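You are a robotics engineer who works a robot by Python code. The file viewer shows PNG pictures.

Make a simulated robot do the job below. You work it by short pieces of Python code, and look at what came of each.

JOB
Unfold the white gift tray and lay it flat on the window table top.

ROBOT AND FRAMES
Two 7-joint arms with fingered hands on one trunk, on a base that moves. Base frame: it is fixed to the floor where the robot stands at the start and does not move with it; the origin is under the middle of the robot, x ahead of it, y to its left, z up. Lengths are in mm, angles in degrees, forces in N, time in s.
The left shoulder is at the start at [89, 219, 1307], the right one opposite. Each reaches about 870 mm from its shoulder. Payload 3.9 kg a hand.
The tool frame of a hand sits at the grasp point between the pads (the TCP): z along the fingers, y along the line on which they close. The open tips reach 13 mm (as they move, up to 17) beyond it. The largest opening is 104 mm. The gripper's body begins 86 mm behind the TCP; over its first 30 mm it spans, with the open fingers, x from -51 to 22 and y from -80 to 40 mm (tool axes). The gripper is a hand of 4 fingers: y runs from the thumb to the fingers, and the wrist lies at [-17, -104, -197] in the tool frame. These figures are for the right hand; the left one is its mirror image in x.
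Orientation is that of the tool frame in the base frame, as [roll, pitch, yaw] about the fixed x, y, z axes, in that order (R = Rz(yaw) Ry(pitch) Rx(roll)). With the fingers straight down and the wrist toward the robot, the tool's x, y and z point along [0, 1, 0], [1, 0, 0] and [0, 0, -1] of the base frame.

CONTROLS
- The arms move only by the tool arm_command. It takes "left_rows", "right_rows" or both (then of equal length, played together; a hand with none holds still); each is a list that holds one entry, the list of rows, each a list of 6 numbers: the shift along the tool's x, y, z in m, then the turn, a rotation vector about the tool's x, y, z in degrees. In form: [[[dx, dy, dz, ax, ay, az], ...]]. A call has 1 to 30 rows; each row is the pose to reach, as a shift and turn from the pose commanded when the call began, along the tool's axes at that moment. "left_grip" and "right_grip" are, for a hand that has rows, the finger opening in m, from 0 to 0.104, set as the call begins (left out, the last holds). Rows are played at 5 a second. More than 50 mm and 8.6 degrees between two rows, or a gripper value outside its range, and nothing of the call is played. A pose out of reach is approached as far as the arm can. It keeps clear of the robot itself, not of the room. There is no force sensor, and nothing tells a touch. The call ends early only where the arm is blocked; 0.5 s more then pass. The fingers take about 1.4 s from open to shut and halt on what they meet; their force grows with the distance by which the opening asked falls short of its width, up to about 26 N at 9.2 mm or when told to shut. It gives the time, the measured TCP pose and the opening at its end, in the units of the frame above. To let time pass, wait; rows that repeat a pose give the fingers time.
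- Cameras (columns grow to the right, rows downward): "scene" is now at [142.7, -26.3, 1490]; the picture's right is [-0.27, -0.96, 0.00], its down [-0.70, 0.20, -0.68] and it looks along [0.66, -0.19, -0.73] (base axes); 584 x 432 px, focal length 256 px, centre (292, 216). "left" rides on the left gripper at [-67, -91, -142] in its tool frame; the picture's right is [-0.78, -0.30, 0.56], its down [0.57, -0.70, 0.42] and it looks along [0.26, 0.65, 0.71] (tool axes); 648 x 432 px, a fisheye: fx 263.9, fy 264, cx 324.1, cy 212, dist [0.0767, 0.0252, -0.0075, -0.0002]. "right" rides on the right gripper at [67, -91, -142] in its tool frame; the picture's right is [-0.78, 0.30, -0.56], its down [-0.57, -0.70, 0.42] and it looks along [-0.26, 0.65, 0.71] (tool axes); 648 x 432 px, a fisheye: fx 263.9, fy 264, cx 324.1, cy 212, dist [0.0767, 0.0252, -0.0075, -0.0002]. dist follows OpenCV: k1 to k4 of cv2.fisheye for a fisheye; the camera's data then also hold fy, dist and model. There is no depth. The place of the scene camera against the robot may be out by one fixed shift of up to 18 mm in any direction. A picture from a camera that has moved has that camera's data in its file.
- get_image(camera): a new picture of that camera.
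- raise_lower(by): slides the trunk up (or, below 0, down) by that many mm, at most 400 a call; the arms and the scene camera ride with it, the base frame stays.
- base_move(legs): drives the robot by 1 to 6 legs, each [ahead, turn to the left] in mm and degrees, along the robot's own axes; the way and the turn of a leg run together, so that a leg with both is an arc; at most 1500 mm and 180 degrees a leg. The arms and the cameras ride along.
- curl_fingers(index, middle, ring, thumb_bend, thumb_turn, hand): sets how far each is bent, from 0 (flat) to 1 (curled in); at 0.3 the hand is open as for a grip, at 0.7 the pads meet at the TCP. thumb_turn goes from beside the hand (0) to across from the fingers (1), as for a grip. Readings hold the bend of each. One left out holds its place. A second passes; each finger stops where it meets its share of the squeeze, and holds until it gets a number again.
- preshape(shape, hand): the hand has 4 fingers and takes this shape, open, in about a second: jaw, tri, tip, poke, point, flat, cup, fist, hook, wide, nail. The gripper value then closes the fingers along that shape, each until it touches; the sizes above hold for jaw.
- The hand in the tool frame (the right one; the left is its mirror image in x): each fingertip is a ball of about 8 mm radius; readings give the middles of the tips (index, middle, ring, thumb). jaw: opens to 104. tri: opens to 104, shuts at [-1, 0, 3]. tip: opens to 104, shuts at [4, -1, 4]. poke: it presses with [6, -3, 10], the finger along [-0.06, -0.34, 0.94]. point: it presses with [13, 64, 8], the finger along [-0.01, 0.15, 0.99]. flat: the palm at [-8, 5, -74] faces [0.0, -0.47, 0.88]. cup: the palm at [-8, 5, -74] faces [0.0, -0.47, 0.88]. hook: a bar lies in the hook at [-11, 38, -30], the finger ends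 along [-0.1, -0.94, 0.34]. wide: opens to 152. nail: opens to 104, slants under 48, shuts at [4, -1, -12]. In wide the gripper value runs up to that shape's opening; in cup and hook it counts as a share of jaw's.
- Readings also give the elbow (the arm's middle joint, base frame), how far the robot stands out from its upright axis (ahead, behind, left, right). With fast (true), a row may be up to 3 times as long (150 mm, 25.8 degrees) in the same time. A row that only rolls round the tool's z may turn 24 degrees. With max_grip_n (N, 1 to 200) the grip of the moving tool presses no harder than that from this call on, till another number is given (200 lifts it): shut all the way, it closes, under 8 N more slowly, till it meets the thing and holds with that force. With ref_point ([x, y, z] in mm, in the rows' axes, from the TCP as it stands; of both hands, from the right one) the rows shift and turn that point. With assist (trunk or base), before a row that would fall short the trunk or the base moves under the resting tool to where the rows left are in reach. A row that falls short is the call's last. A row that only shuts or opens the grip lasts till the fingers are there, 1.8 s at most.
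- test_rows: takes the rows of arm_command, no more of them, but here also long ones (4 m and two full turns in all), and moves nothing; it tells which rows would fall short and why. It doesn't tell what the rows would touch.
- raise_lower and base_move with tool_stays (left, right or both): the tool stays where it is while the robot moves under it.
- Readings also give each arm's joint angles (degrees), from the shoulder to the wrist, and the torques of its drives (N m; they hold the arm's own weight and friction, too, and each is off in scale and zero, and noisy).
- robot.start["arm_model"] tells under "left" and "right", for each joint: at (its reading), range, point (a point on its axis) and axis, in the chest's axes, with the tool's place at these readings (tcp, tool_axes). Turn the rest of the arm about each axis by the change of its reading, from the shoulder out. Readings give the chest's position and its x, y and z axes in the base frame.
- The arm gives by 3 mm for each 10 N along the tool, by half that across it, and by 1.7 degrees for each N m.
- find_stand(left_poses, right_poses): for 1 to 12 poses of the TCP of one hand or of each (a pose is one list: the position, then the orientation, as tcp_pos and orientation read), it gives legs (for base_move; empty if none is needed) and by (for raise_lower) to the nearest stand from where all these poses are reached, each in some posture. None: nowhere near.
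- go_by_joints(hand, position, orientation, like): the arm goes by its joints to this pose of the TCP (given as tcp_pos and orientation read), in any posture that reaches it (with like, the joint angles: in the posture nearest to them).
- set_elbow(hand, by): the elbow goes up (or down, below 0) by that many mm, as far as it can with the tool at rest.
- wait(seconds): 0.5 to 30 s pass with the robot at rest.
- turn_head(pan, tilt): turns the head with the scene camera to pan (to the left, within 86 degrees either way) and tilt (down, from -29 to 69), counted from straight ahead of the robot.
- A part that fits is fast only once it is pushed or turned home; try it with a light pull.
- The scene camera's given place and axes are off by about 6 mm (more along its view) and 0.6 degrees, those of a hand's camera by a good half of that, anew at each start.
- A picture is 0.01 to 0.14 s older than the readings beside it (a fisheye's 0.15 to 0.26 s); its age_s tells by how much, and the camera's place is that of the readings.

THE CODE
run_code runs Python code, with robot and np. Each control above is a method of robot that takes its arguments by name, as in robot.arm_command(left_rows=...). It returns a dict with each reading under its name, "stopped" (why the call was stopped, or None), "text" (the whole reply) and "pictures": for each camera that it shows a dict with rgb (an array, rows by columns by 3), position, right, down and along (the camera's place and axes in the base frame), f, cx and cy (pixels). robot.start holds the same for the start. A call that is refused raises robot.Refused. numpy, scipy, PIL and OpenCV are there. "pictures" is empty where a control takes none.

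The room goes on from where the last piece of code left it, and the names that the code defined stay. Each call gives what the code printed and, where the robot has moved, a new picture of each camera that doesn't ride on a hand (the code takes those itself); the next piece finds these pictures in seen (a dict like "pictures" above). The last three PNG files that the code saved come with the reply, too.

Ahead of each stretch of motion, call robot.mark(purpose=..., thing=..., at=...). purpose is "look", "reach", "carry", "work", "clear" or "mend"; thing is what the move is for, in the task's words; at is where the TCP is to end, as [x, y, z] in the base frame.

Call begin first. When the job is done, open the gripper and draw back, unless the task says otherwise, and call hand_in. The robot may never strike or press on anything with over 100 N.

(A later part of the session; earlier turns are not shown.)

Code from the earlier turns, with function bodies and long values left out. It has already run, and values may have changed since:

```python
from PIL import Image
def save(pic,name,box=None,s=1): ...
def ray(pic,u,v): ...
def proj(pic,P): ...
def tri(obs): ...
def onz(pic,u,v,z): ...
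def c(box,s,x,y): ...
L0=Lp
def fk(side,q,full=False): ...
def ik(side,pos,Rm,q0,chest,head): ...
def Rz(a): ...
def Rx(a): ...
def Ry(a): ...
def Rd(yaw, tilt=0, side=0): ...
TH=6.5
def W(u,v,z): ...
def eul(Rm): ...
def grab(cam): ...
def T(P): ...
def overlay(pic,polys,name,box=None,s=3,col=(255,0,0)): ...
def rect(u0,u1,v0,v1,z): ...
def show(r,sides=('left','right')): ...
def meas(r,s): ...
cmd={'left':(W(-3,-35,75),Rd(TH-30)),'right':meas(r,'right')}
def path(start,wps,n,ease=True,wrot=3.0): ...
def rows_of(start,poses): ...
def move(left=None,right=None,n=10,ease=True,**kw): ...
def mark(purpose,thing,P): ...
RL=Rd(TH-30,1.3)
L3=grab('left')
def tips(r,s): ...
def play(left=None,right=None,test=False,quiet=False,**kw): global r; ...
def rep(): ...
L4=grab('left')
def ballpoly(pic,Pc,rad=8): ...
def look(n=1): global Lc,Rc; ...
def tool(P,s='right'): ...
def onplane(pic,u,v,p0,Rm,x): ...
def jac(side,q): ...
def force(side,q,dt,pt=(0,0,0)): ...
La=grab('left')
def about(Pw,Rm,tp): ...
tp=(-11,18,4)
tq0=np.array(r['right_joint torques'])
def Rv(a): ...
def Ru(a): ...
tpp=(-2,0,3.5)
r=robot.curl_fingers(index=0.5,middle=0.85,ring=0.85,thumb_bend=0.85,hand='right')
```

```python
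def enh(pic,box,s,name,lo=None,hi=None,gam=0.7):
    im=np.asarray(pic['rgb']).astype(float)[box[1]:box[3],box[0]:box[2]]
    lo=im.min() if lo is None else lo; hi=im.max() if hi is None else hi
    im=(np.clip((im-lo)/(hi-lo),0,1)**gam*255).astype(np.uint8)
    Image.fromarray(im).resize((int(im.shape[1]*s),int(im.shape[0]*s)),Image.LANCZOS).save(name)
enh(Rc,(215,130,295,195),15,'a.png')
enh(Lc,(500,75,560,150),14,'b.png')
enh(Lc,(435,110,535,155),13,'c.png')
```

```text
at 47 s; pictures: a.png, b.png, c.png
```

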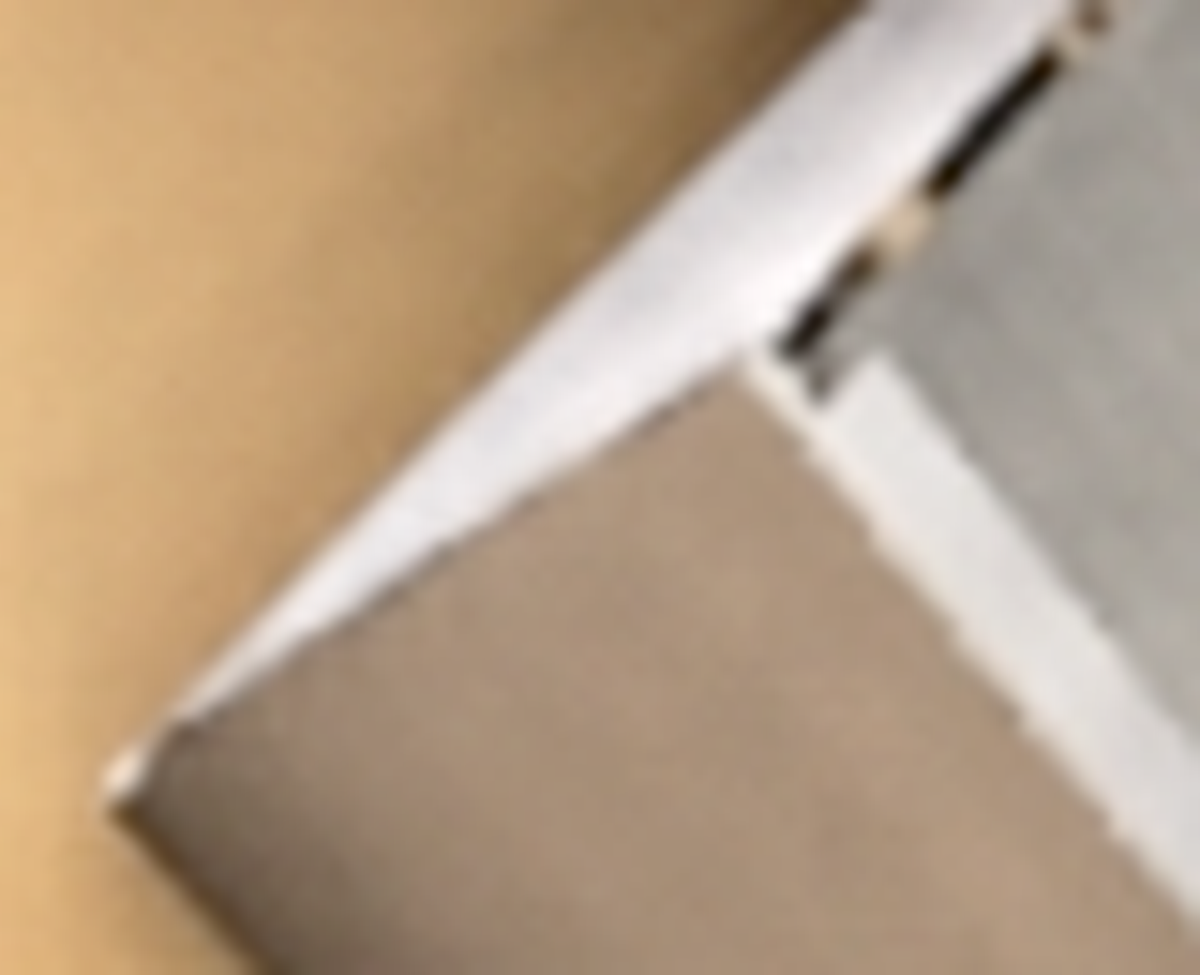

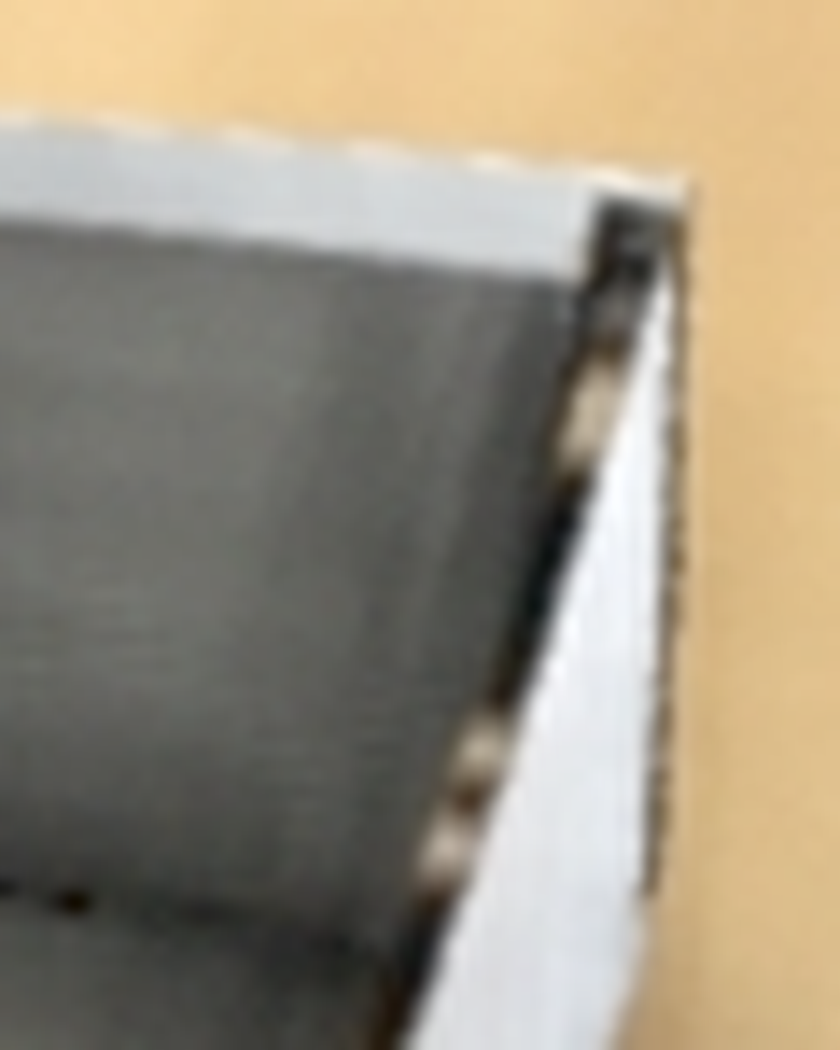

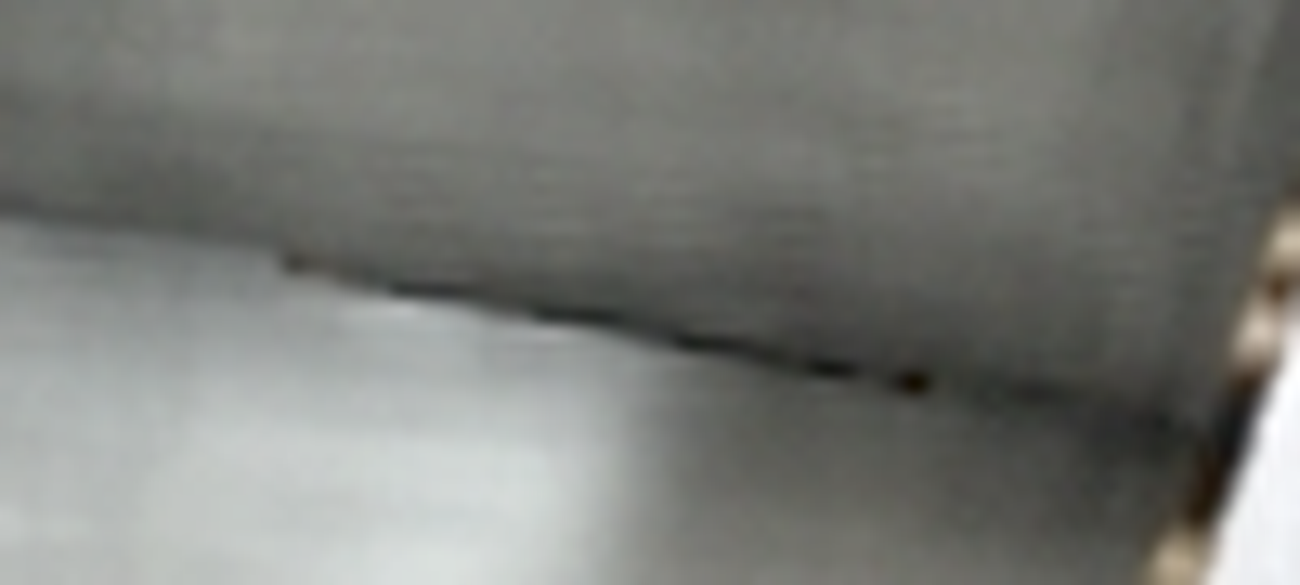

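```python
from scipy.ndimage import map_coordinates
def prof(pic,us,vs,z,ch=None):
    im=np.asarray(pic['rgb']).astype(float)
    im=im[...,2] if ch is None else im[...,ch]
    out=[]
    for v in vs:
        pp=np.array([proj(pic,W(u,v,z)) for u in us]); out.append(map_coordinates(im,[pp[:,1],pp[:,0]],order=1).mean())
    return np.array(out)
def edges(pic,us,z,v0,v1):
    vs=np.arange(v0,v1,0.1);p_=prof(pic,us,vs,z);g=np.gradient(p_)
    from scipy.ndimage import gaussian_filter1d as gf
    g=gf(g,4);return vs[np.argmax(g)],vs[np.argmin(g)]
for nm,pic in (('L3',L3),('L4',L4),('La',La),('Lc',Lc)):
    for us in (np.arange(-88,-68,1.),np.arange(-68,-48,1.)):
        a,b=edges(pic,us,49,-185,-155);f,_=edges(pic,np.arange(-34,-24,1.),5,-178,-155)
        print(nm,round(a,2),round(b,2),'width',round(b-a,2),'foot',round(f,2))
```

```text
L3 -169.2 -163.2 width 6.0 foot -165.2
L3 -169.4 -163.5 width 5.9 foot -165.2
L4 -170.3 -164.0 width 6.3 foot -165.7
L4 -170.7 -164.3 width 6.4 foot -165.7
La -176.1 -169.7 width 6.4 foot -172.5
La -176.3 -170.1 width 6.2 foot -172.5
Lc -176.4 -170.1 width 6.3 foot -173.1
Lc -176.9 -170.7 width 6.2 foot -173.1
at 47 s; pictures: none, as the robot has not moved
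```

```python
tl=tips(r,'left')
print(np.linalg.norm(W(*tl[3])-Rc['position']),Rz(-TH)@(W(*tl[3])-Rc['position']))
overlay(Rc,[ballpoly(Rc,W(*tl[3]))],'a.png',(315,100,365,145),22)
enh(L0,(325,310,385,375),15,'b.png')
enh(La,(385,70,445,125),18,'c.png')
```

```text
305.5682271692401 [  63.7  271.4 -125.2]
at 47 s; pictures: a.png, b.png, c.png
```

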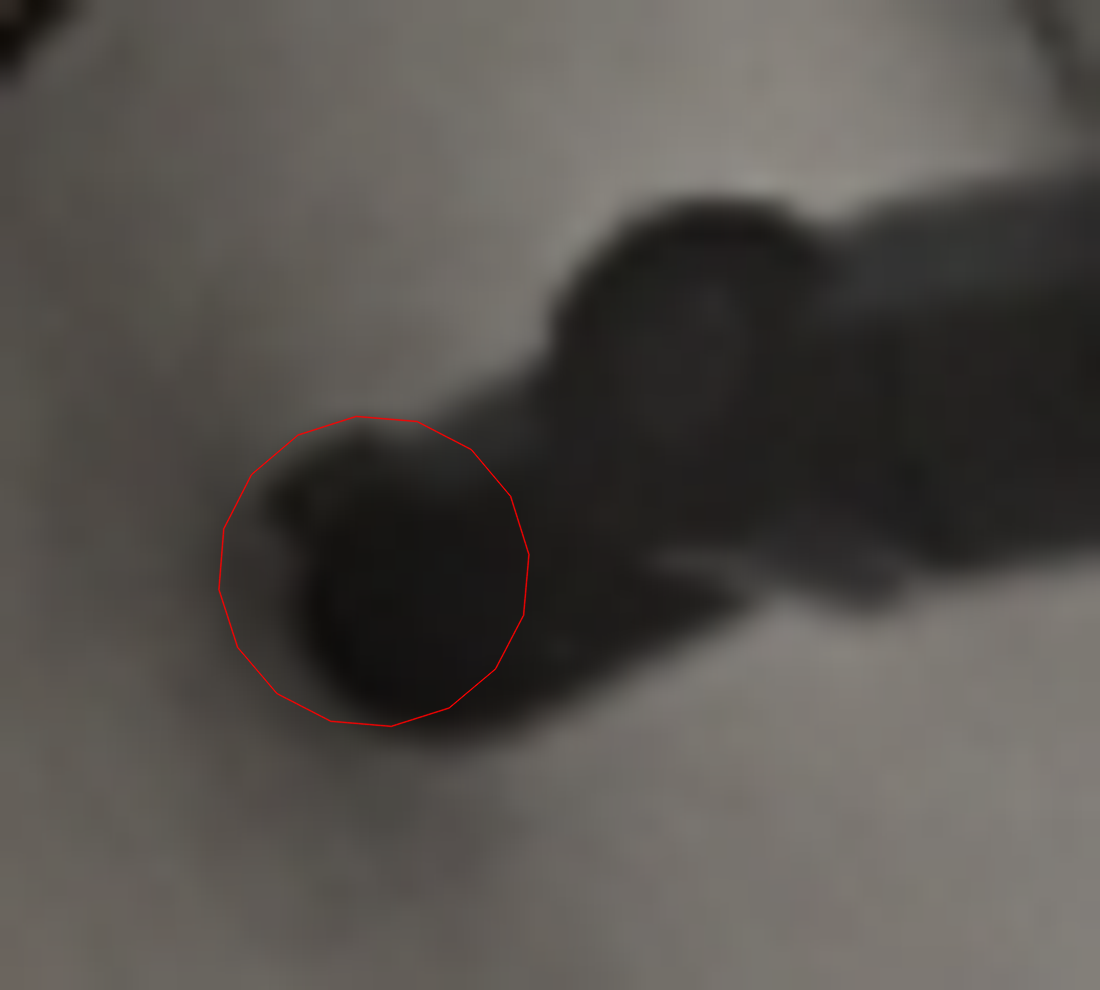

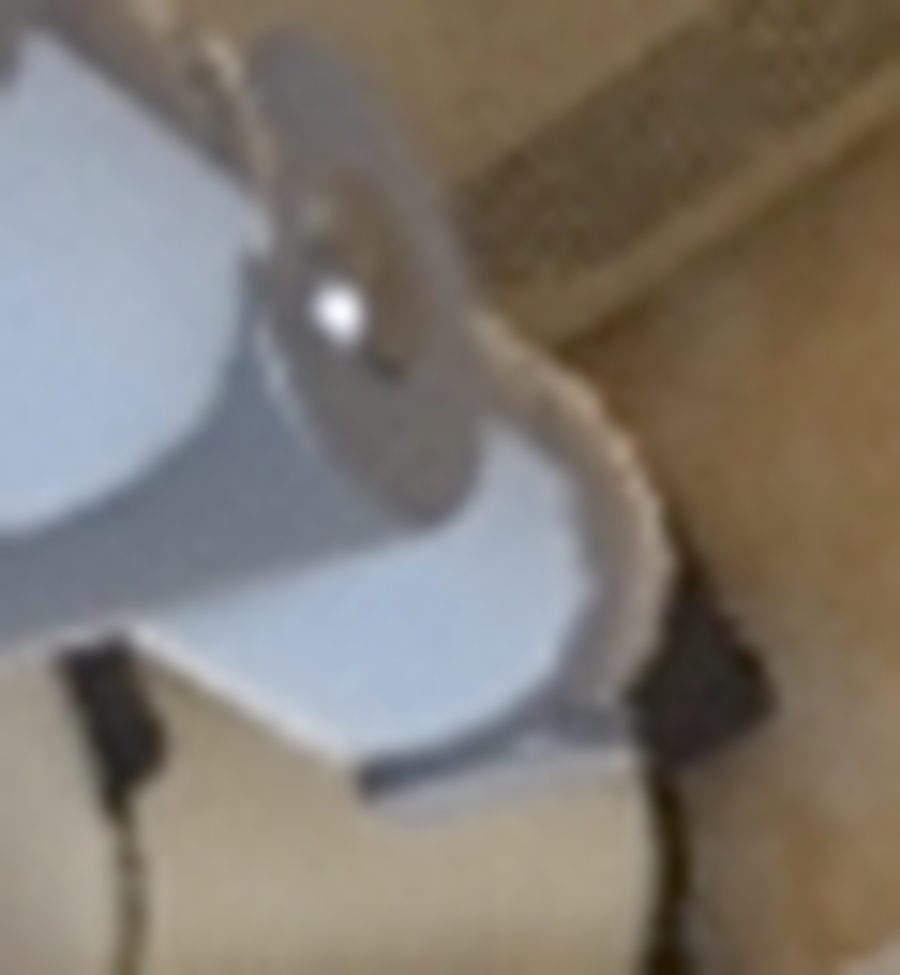

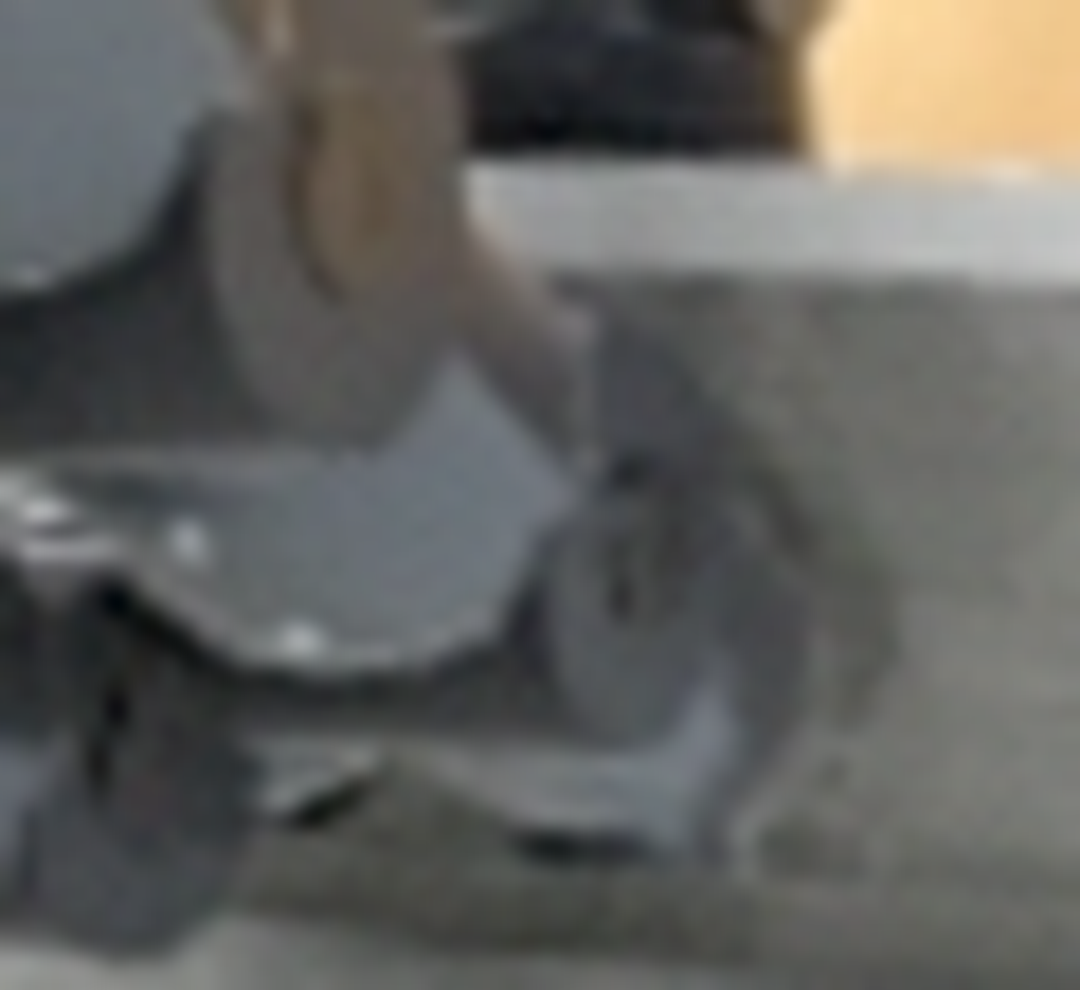

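```python
Ltw,Rtw=Lc,Rc;rtw=r
mark('reach','white gift tray',W(-15,-180,70))
play(right=[cmd['right']],right_grip=0.03)
La=grab('left');save(La,'la.png',(300,40,570,220),5)
move(right=[(W(-15,-177,55),Rv(-8)@Rd(TH+90,3)),(W(-15,-180,70),Rd(TH+90,0))],n=5,quiet=True)
r=robot.preshape(shape='hook',hand='right');rep();print(r['right_fingertips'])
Lc=grab('left');Rc=grab('right');save(Lc,'l.png',(290,0,560,180),5);save(Rc,'r.png',(220,100,480,340),4)
for nm,pic in (('free',La),('free2',Lc)):
    for us in (np.arange(-88,-68,1.),np.arange(-68,-48,1.)):
        a,b=edges(pic,us,49,-185,-155);f,_=edges(pic,np.arange(-34,-24,1.),5,-178,-155)
        print(nm,round(a,2),round(b,2),'width',round(b-a,2),'foot',round(f,2))
```

```text
left cmd [ -3. -35.  11.] err [ 1.  -3.1  9.5] rot [-0.  -0.7 -0.5] w 93.4 [0.3, 0.3, 0.3, 0.4, 0.98] 
   q [43.4, 39.8, -89.7, 106.0, 4.3, -51.4, 76.1] tq [5.37, 3.89, 0.2, 0.08, 1.27, -0.66, -0.16] 
   tips [[42.6, -79.0, 19.9], [55.0, -59.6, 18.8], [67.7, -38.4, 23.1], [-52.6, -8.6, 17.5]]
right cmd [ -15.  -176.3   36.7] err [-1.7  1.  -0.1] rot [ 0.1 -0.1  0. ] w 29.5 [0.5, 0.66, 0.66, 0.63, 1.0] 
   q [38.6, 73.2, -84.9, 100.7, -39.1, 18.6, 60.6] tq [7.26, 6.67, 8.7, 4.84, 0.48, 0.19, 0.01] 
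   tips [[-25.8, -141.9, 32.7], [-5.7, -160.3, 39.5], [12.1, -160.4, 48.4], [-18.6, -184.9, 34.3]]
left cmd [ -3. -35.  11.] err [ 1.2 -2.9  9.2] rot [-0.  -0.2 -0.5] w 93.5 [0.3, 0.3, 0.3, 0.4, 0.98] 
   q [43.5, 39.6, -89.8, 105.7, 4.6, -51.3, 76.0] tq [5.08, 3.43, 0.27, 0.34, 1.14, -0.6, -0.15] 
   tips [[42.8, -78.9, 19.2], [55.2, -59.5, 18.1], [68.0, -38.2, 22.2], [-51.3, -8.6, 17.6]]
right cmd [ -15. -180.   70.] err [-1.1  0.5  0. ] rot [-0.  -0.3 -0.2] w 40.0 [0.59, 0.51, 0.53, 0.78, 0.13] 
   q [61.4, 71.4, -101.3, 95.9, -41.8, 33.4, 85.6] tq [9.23, 5.52, 8.7, 1.5, 0.73, 0.11, 0.0] 
   tips [[-27.3, -145.2, 86.0], [-4.9, -140.8, 79.5], [16.9, -143.1, 82.3], [-65.2, -131.9, 112.5]]
[[11.2, 34.3, -16.1], [-11.1, 38.8, -9.4], [-33.0, 36.5, -12.1], [49.0, 47.5, -42.8]]
free -174.6 -168.3 width 6.3 foot -171.2
free -175.1 -169.0 width 6.1 foot -171.2
free2 -175.0 -168.8 width 6.2 foot -171.8
free2 -175.4 -169.4 width 6.0 foot -171.8
at 53 s; pictures: scene, la.png, l.png, r.png
```

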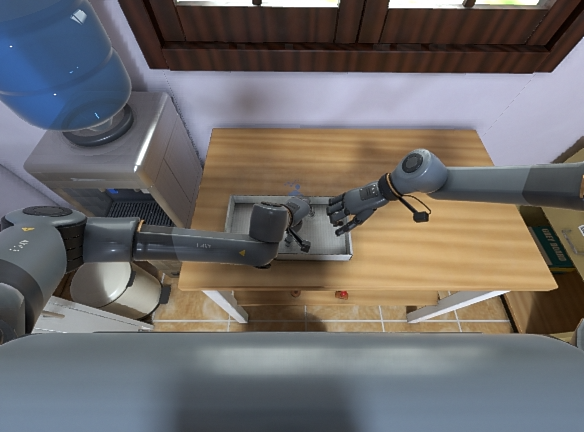

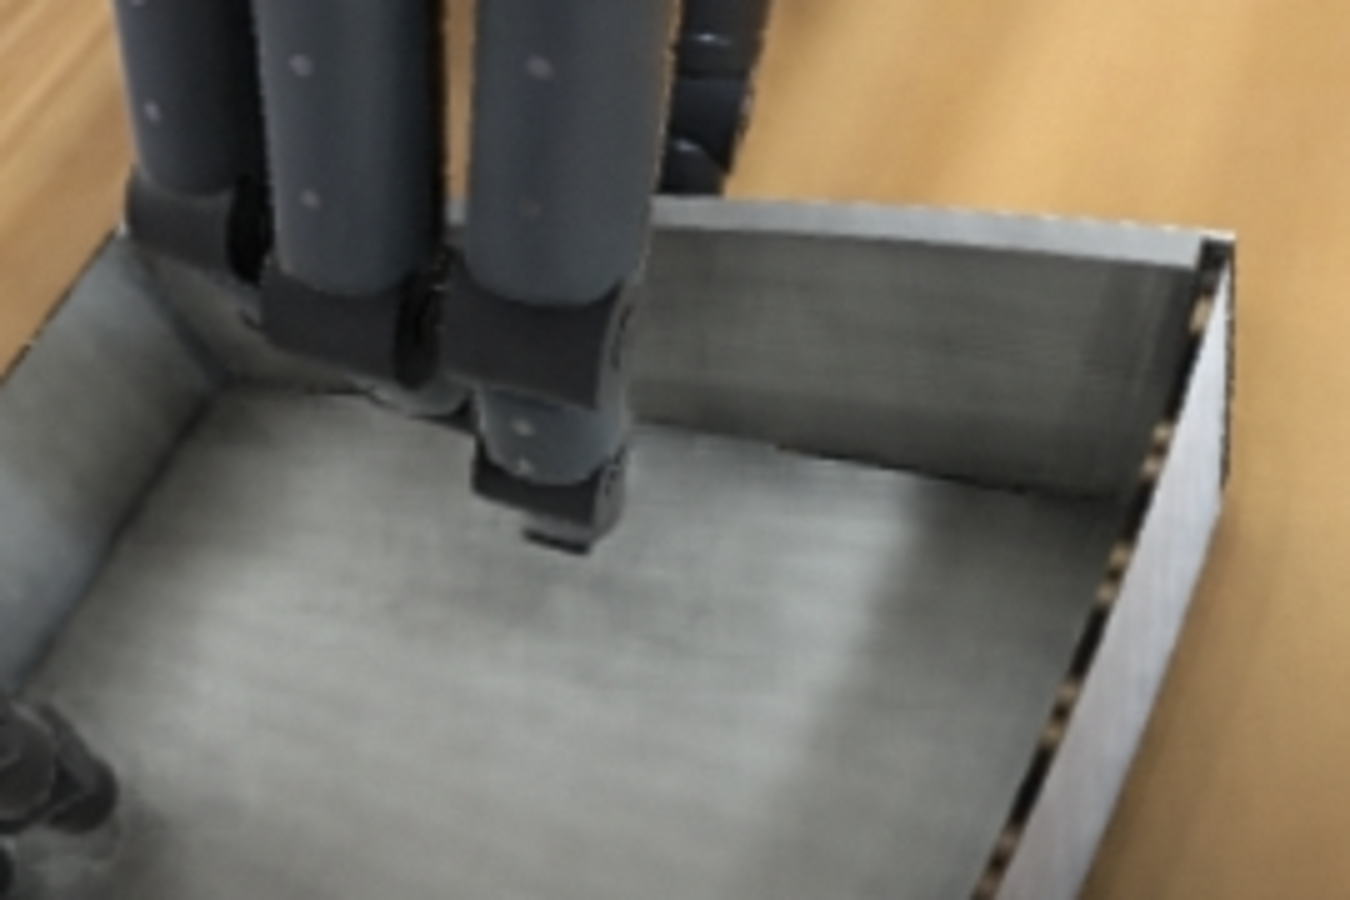

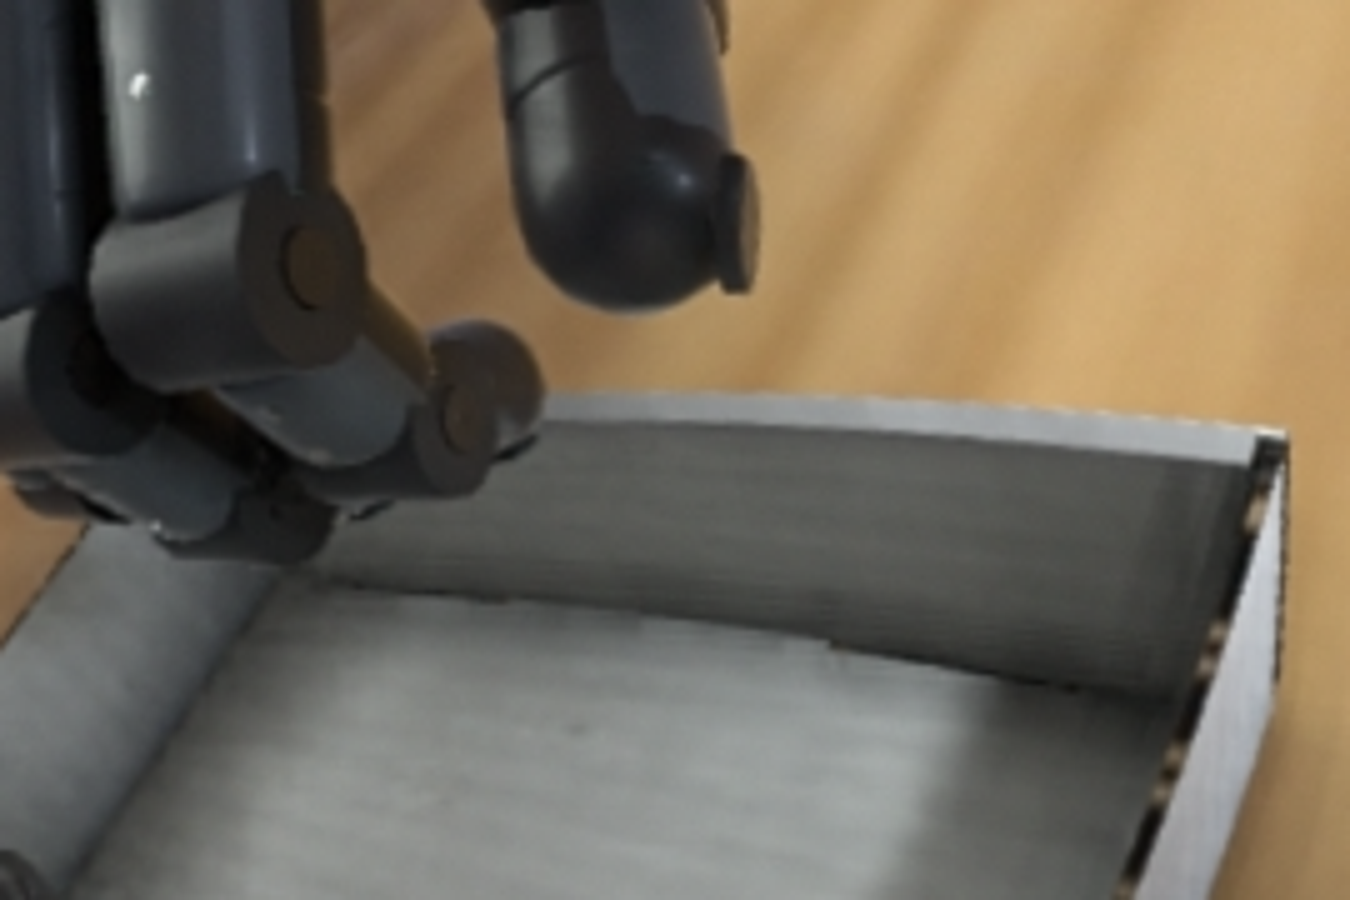

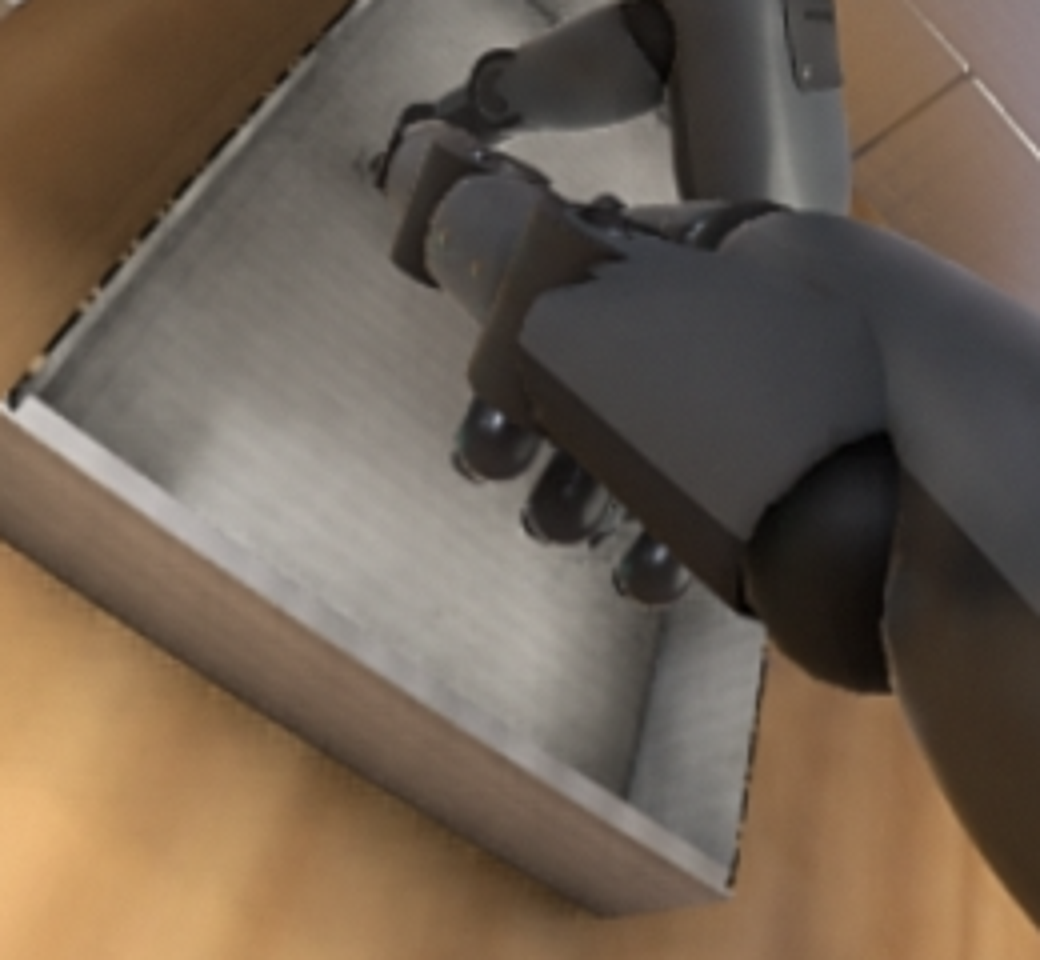

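```python
pR,RRm=meas(r,'right');bb=(290,0)
for nm,xy,x in (('i pip',(310,268),21),('i dip',(462,418),19.5),('i ball',(490,378),11.2),('i nail corner',(538,440),15),('m pip',(90,355),-1.5),('m dip',(285,500),-3),('m nail',(388,506),-7.5),('thumb',(625,215),49)):
    print(nm,onplane(Lc,*c(bb,5,*xy),pR,RRm,x))
print([ (proj(Lc,W(*t))+0.5-bb)*5 for t in tips(r,'right')])
enh(Lc,(300,50,420,120),11,'a.png');enh(Rc,(320,190,410,260),14,'b.png');enh(Lc,(380,10,460,75),14,'c.png')
```

```text
i pip [ 21.   61.  -42.7]
i dip [ 19.5  53.8 -19.3]
i ball [ 11.2  39.6 -12.3]
i nail corner [15.  41.6 -5.2]
m pip [ -1.5  69.  -43. ]
m dip [ -3.   60.6 -14.7]
m nail [-7.5 46.1  1.2]
thumb [ 49.   58.2 -41.9]
[array([497.1, 317.4]), array([352.9, 399.7]), array([227.4, 380.6]), array([678.6, 118.5])]
at 53 s; pictures: a.png, b.png, c.png
```

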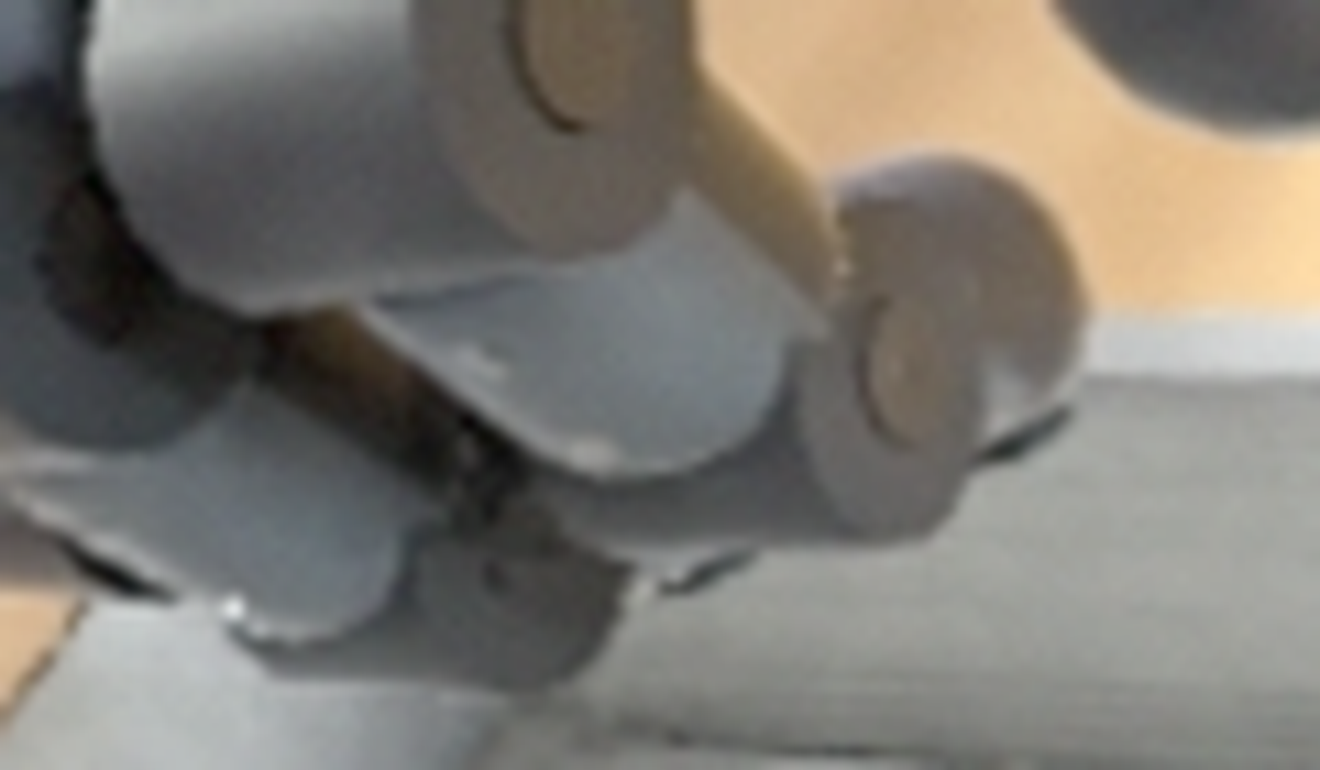

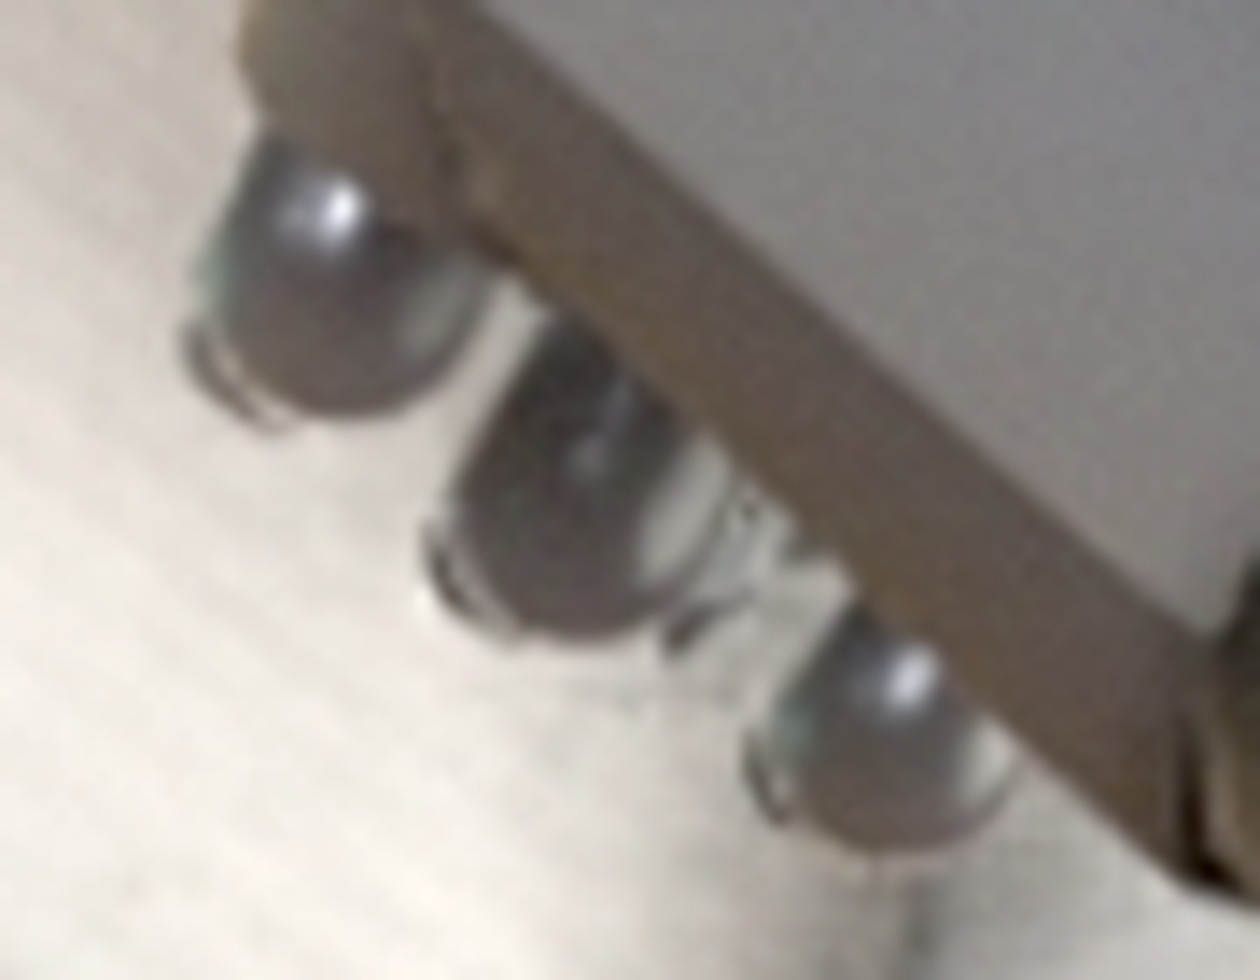

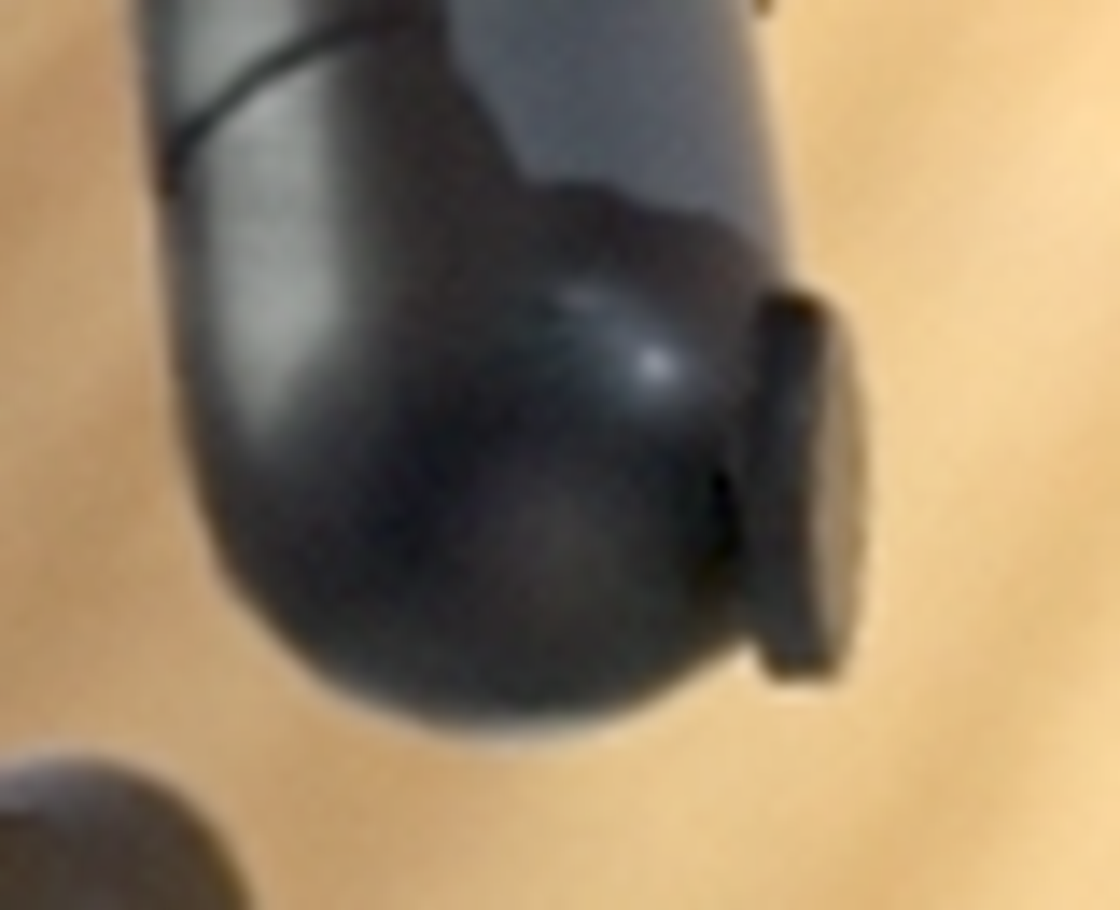

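```python
mark('reach','white gift tray',W(-15,-175,40))
r=robot.curl_fingers(index=0.48,middle=0.66,ring=0.66,thumb_bend=0.58,thumb_turn=0.92,hand='right');rep();print(r['right_fingertips'])
```

```text
left cmd [ -3. -35.  11.] err [ 1.2 -2.9  9.2] rot [-0.  -0.2 -0.5] w 93.6 [0.3, 0.3, 0.3, 0.4, 0.98] 
   q [43.5, 39.6, -89.8, 105.7, 4.6, -51.3, 76.0] tq [4.94, 3.64, 0.37, 0.37, 1.03, -0.57, -0.15] 
   tips [[42.8, -78.9, 19.2], [55.2, -59.5, 18.1], [68.0, -38.2, 22.2], [-51.3, -8.6, 17.6]]
right cmd [ -15. -180.   70.] err [-1.1  0.5  0. ] rot [-0.  -0.3 -0.2] w 39.3 [0.7, 0.67, 0.71, 0.81, 0.45] 
   q [61.4, 71.4, -101.3, 95.9, -41.8, 33.4, 85.6] tq [9.34, 5.53, 8.6, 1.59, 0.74, 0.11, 0.02] 
   tips [[-24.6, -161.8, 76.5], [-5.1, -162.9, 70.5], [14.8, -168.2, 77.8], [-76.2, -173.9, 88.6]]
[[8.5, 17.7, -6.5], [-11.0, 16.7, -0.4], [-30.9, 11.4, -7.6], [60.0, 5.4, -18.9]]
at 54 s; pictures: scene
```

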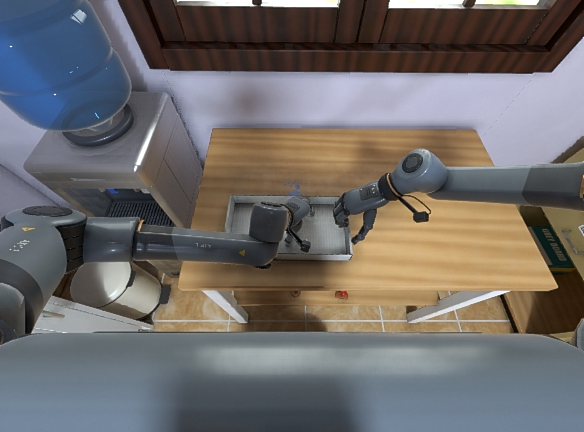

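```python
r=robot.wait(seconds=0.5);rep();print(r['right_fingertips'])
Lc=grab('left');Rc=grab('right');save(Lc,'l.png',(290,0,560,180),5);save(Rc,'r.png',(220,100,480,340),4)
```

```text
left cmd [ -3. -35.  11.] err [ 1.1 -2.9  9.2] rot [-0.  -0.2 -0.5] w 93.6 [0.3, 0.3, 0.3, 0.4, 0.98] 
   q [43.4, 39.6, -89.8, 105.7, 4.6, -51.3, 76.1] tq [5.02, 3.63, 0.36, 0.3, 1.03, -0.52, -0.16] 
   tips [[42.7, -78.9, 19.2], [55.1, -59.5, 18.1], [67.9, -38.2, 22.2], [-51.4, -8.5, 17.6]]
right cmd [ -15. -180.   70.] err [-1.1  0.5  0. ] rot [-0.  -0.3 -0.2] w 47.9 [0.48, 0.66, 0.66, 0.57, 0.93] 
   q [61.4, 71.4, -101.3, 95.9, -41.8, 33.4, 85.6] tq [9.27, 5.55, 8.67, 1.44, 0.68, 0.09, 0.0] 
   tips [[-25.8, -143.8, 66.0], [-4.7, -166.5, 66.1], [15.3, -166.5, 68.9], [-26.8, -206.8, 67.0]]
[[9.8, 35.7, 3.9], [-11.4, 13.1, 4.0], [-31.4, 13.1, 1.3], [10.6, -27.3, 2.9]]
at 57 s; pictures: scene, l.png, r.png
```

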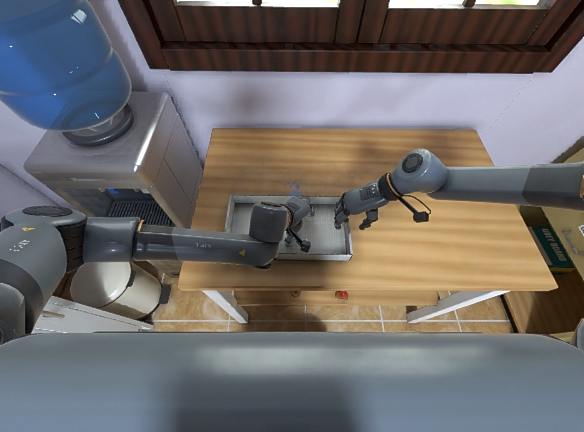

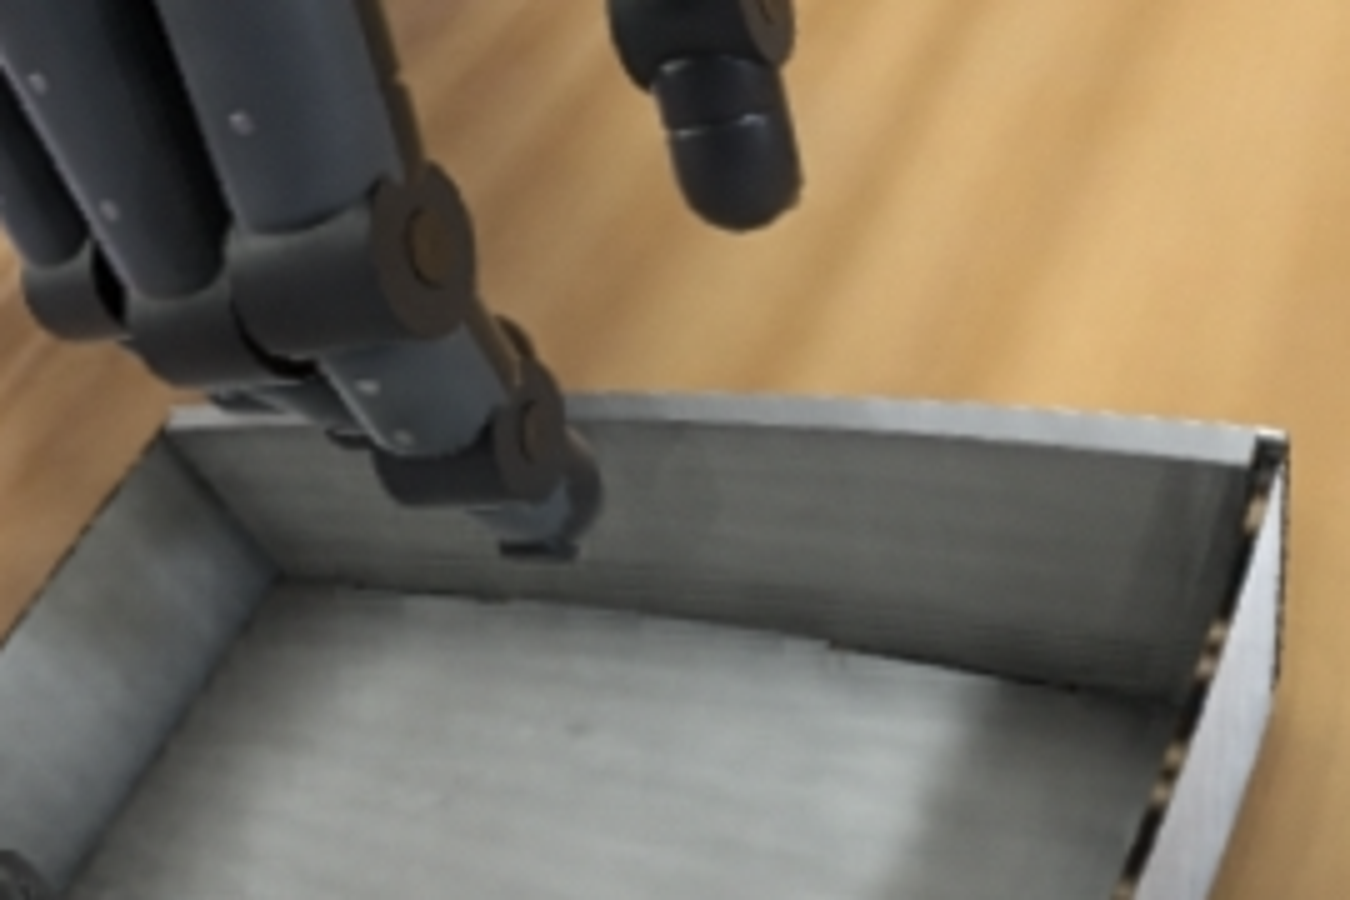

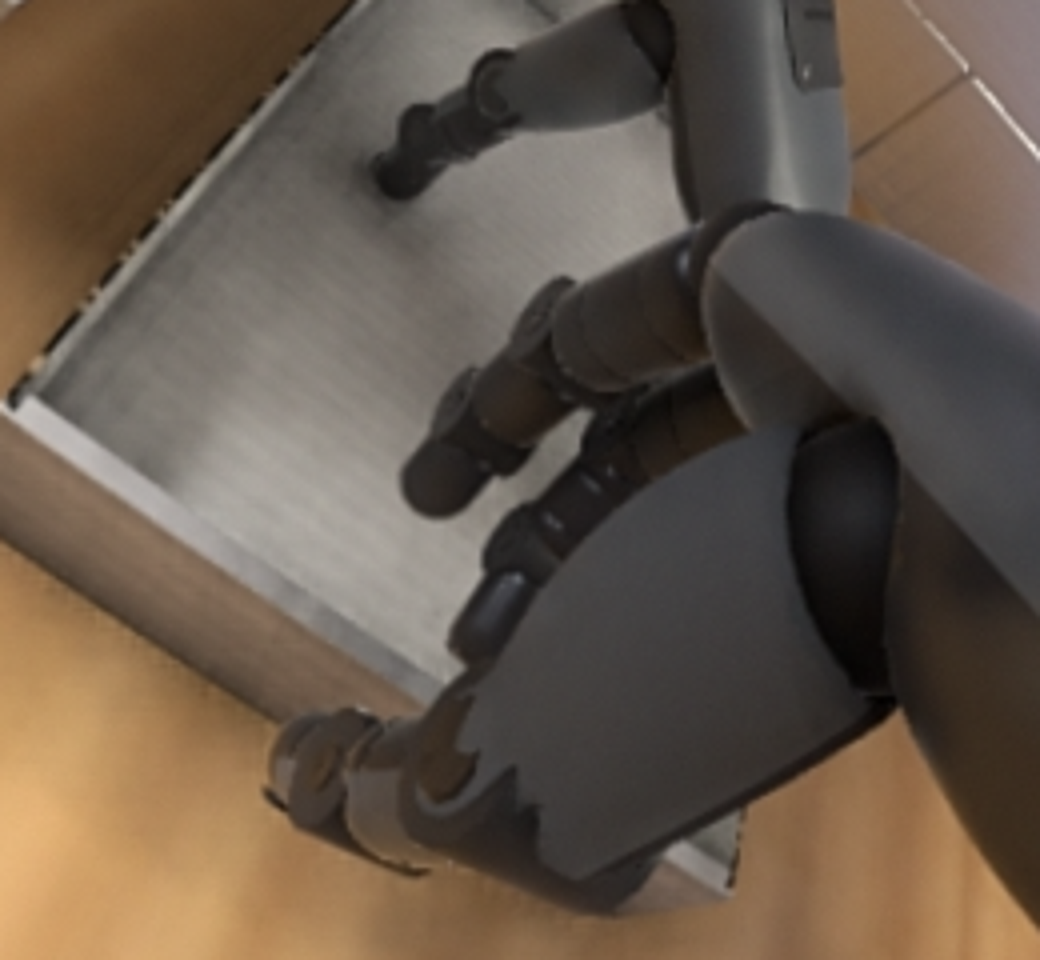

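```python
tpp=(10.6,13.1,3)   # finger row, abreast of the thumb
def tw(a,t,v,z,u=-30): return about(W(u,v,z),Rv(a)@Rd(TH+90,t),tpp)
mark('work','white gift tray',tw(18,0,-166,41)[0])
move(left=[(W(-3,-34,7),RL)],right=[tw(10,0,-159,58),tw(18,0,-160,42),tw(18,0,-166,41)],n=8)
tq0=np.array(r['right_joint torques'])
r=robot.curl_fingers(thumb_bend=0.9,hand='right');rep();print(r['right_fingertips'])
look()
```

```text
left cmd [ -3. -34.   7.] err [ 1.  -3.7 13.4] rot [-0.1 -0.3 -0.5] w 93.9 [0.3, 0.3, 0.3, 0.4, 0.97] 
   q [43.3, 39.7, -89.7, 105.7, 4.4, -51.2, 76.0] tq [2.33, 4.78, -2.38, -1.38, 1.87, -0.95, -0.25] 
   tips [[42.7, -78.6, 19.5], [55.1, -59.2, 18.4], [67.8, -38.0, 22.5], [-52.3, -9.4, 17.3]]
right cmd [ -19.  -179.1   40.6] err [-1.8  1.4 -0.6] rot [ 0.1 -0.2 -0.1] w 47.9 [0.48, 0.66, 0.66, 0.57, 0.93] 
   q [61.3, 58.9, -103.7, 77.4, -33.9, 51.4, 88.8] tq [10.68, 5.75, 7.65, -0.08, 0.65, 0.32, -0.03] 
   tips [[-31.2, -142.0, 39.3], [-11.3, -164.0, 32.7], [7.7, -164.3, 31.1], [-31.8, -205.0, 40.4]]
left cmd [ -3. -34.   7.] err [ 1.5 -4.  13.2] rot [-0.  -0.4 -0.4] w 93.7 [0.3, 0.3, 0.3, 0.39, 0.98] 
   q [43.3, 39.8, -89.7, 105.7, 4.3, -51.2, 76.1] tq [1.78, 4.69, -2.77, -0.53, 1.93, -0.67, -0.25] 
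   tips [[43.2, -78.8, 19.4], [55.6, -59.4, 18.3], [68.3, -38.1, 22.5], [-51.5, -8.8, 17.7]]
right cmd [ -19.  -179.1   40.6] err [-2.2 -2.8 -1.4] rot [ 0.4 -0.6  0.7] w 21.9 [0.48, 0.62, 0.64, 0.67, 0.95] 
   q [61.0, 59.0, -103.5, 77.1, -33.9, 51.8, 87.6] tq [11.16, 3.19, 11.19, 2.48, 1.92, 0.27, 0.57] 
   tips [[-32.2, -146.3, 38.6], [-12.8, -164.6, 30.8], [8.0, -165.6, 29.9], [-31.3, -182.2, 45.3]]
[[9.8, 35.7, 3.9], [-10.8, 17.1, 5.5], [-30.9, 15.9, 0.2], [11.4, -0.2, -2.8]]
at 61 s; pictures: scene, l.png, r.png
```

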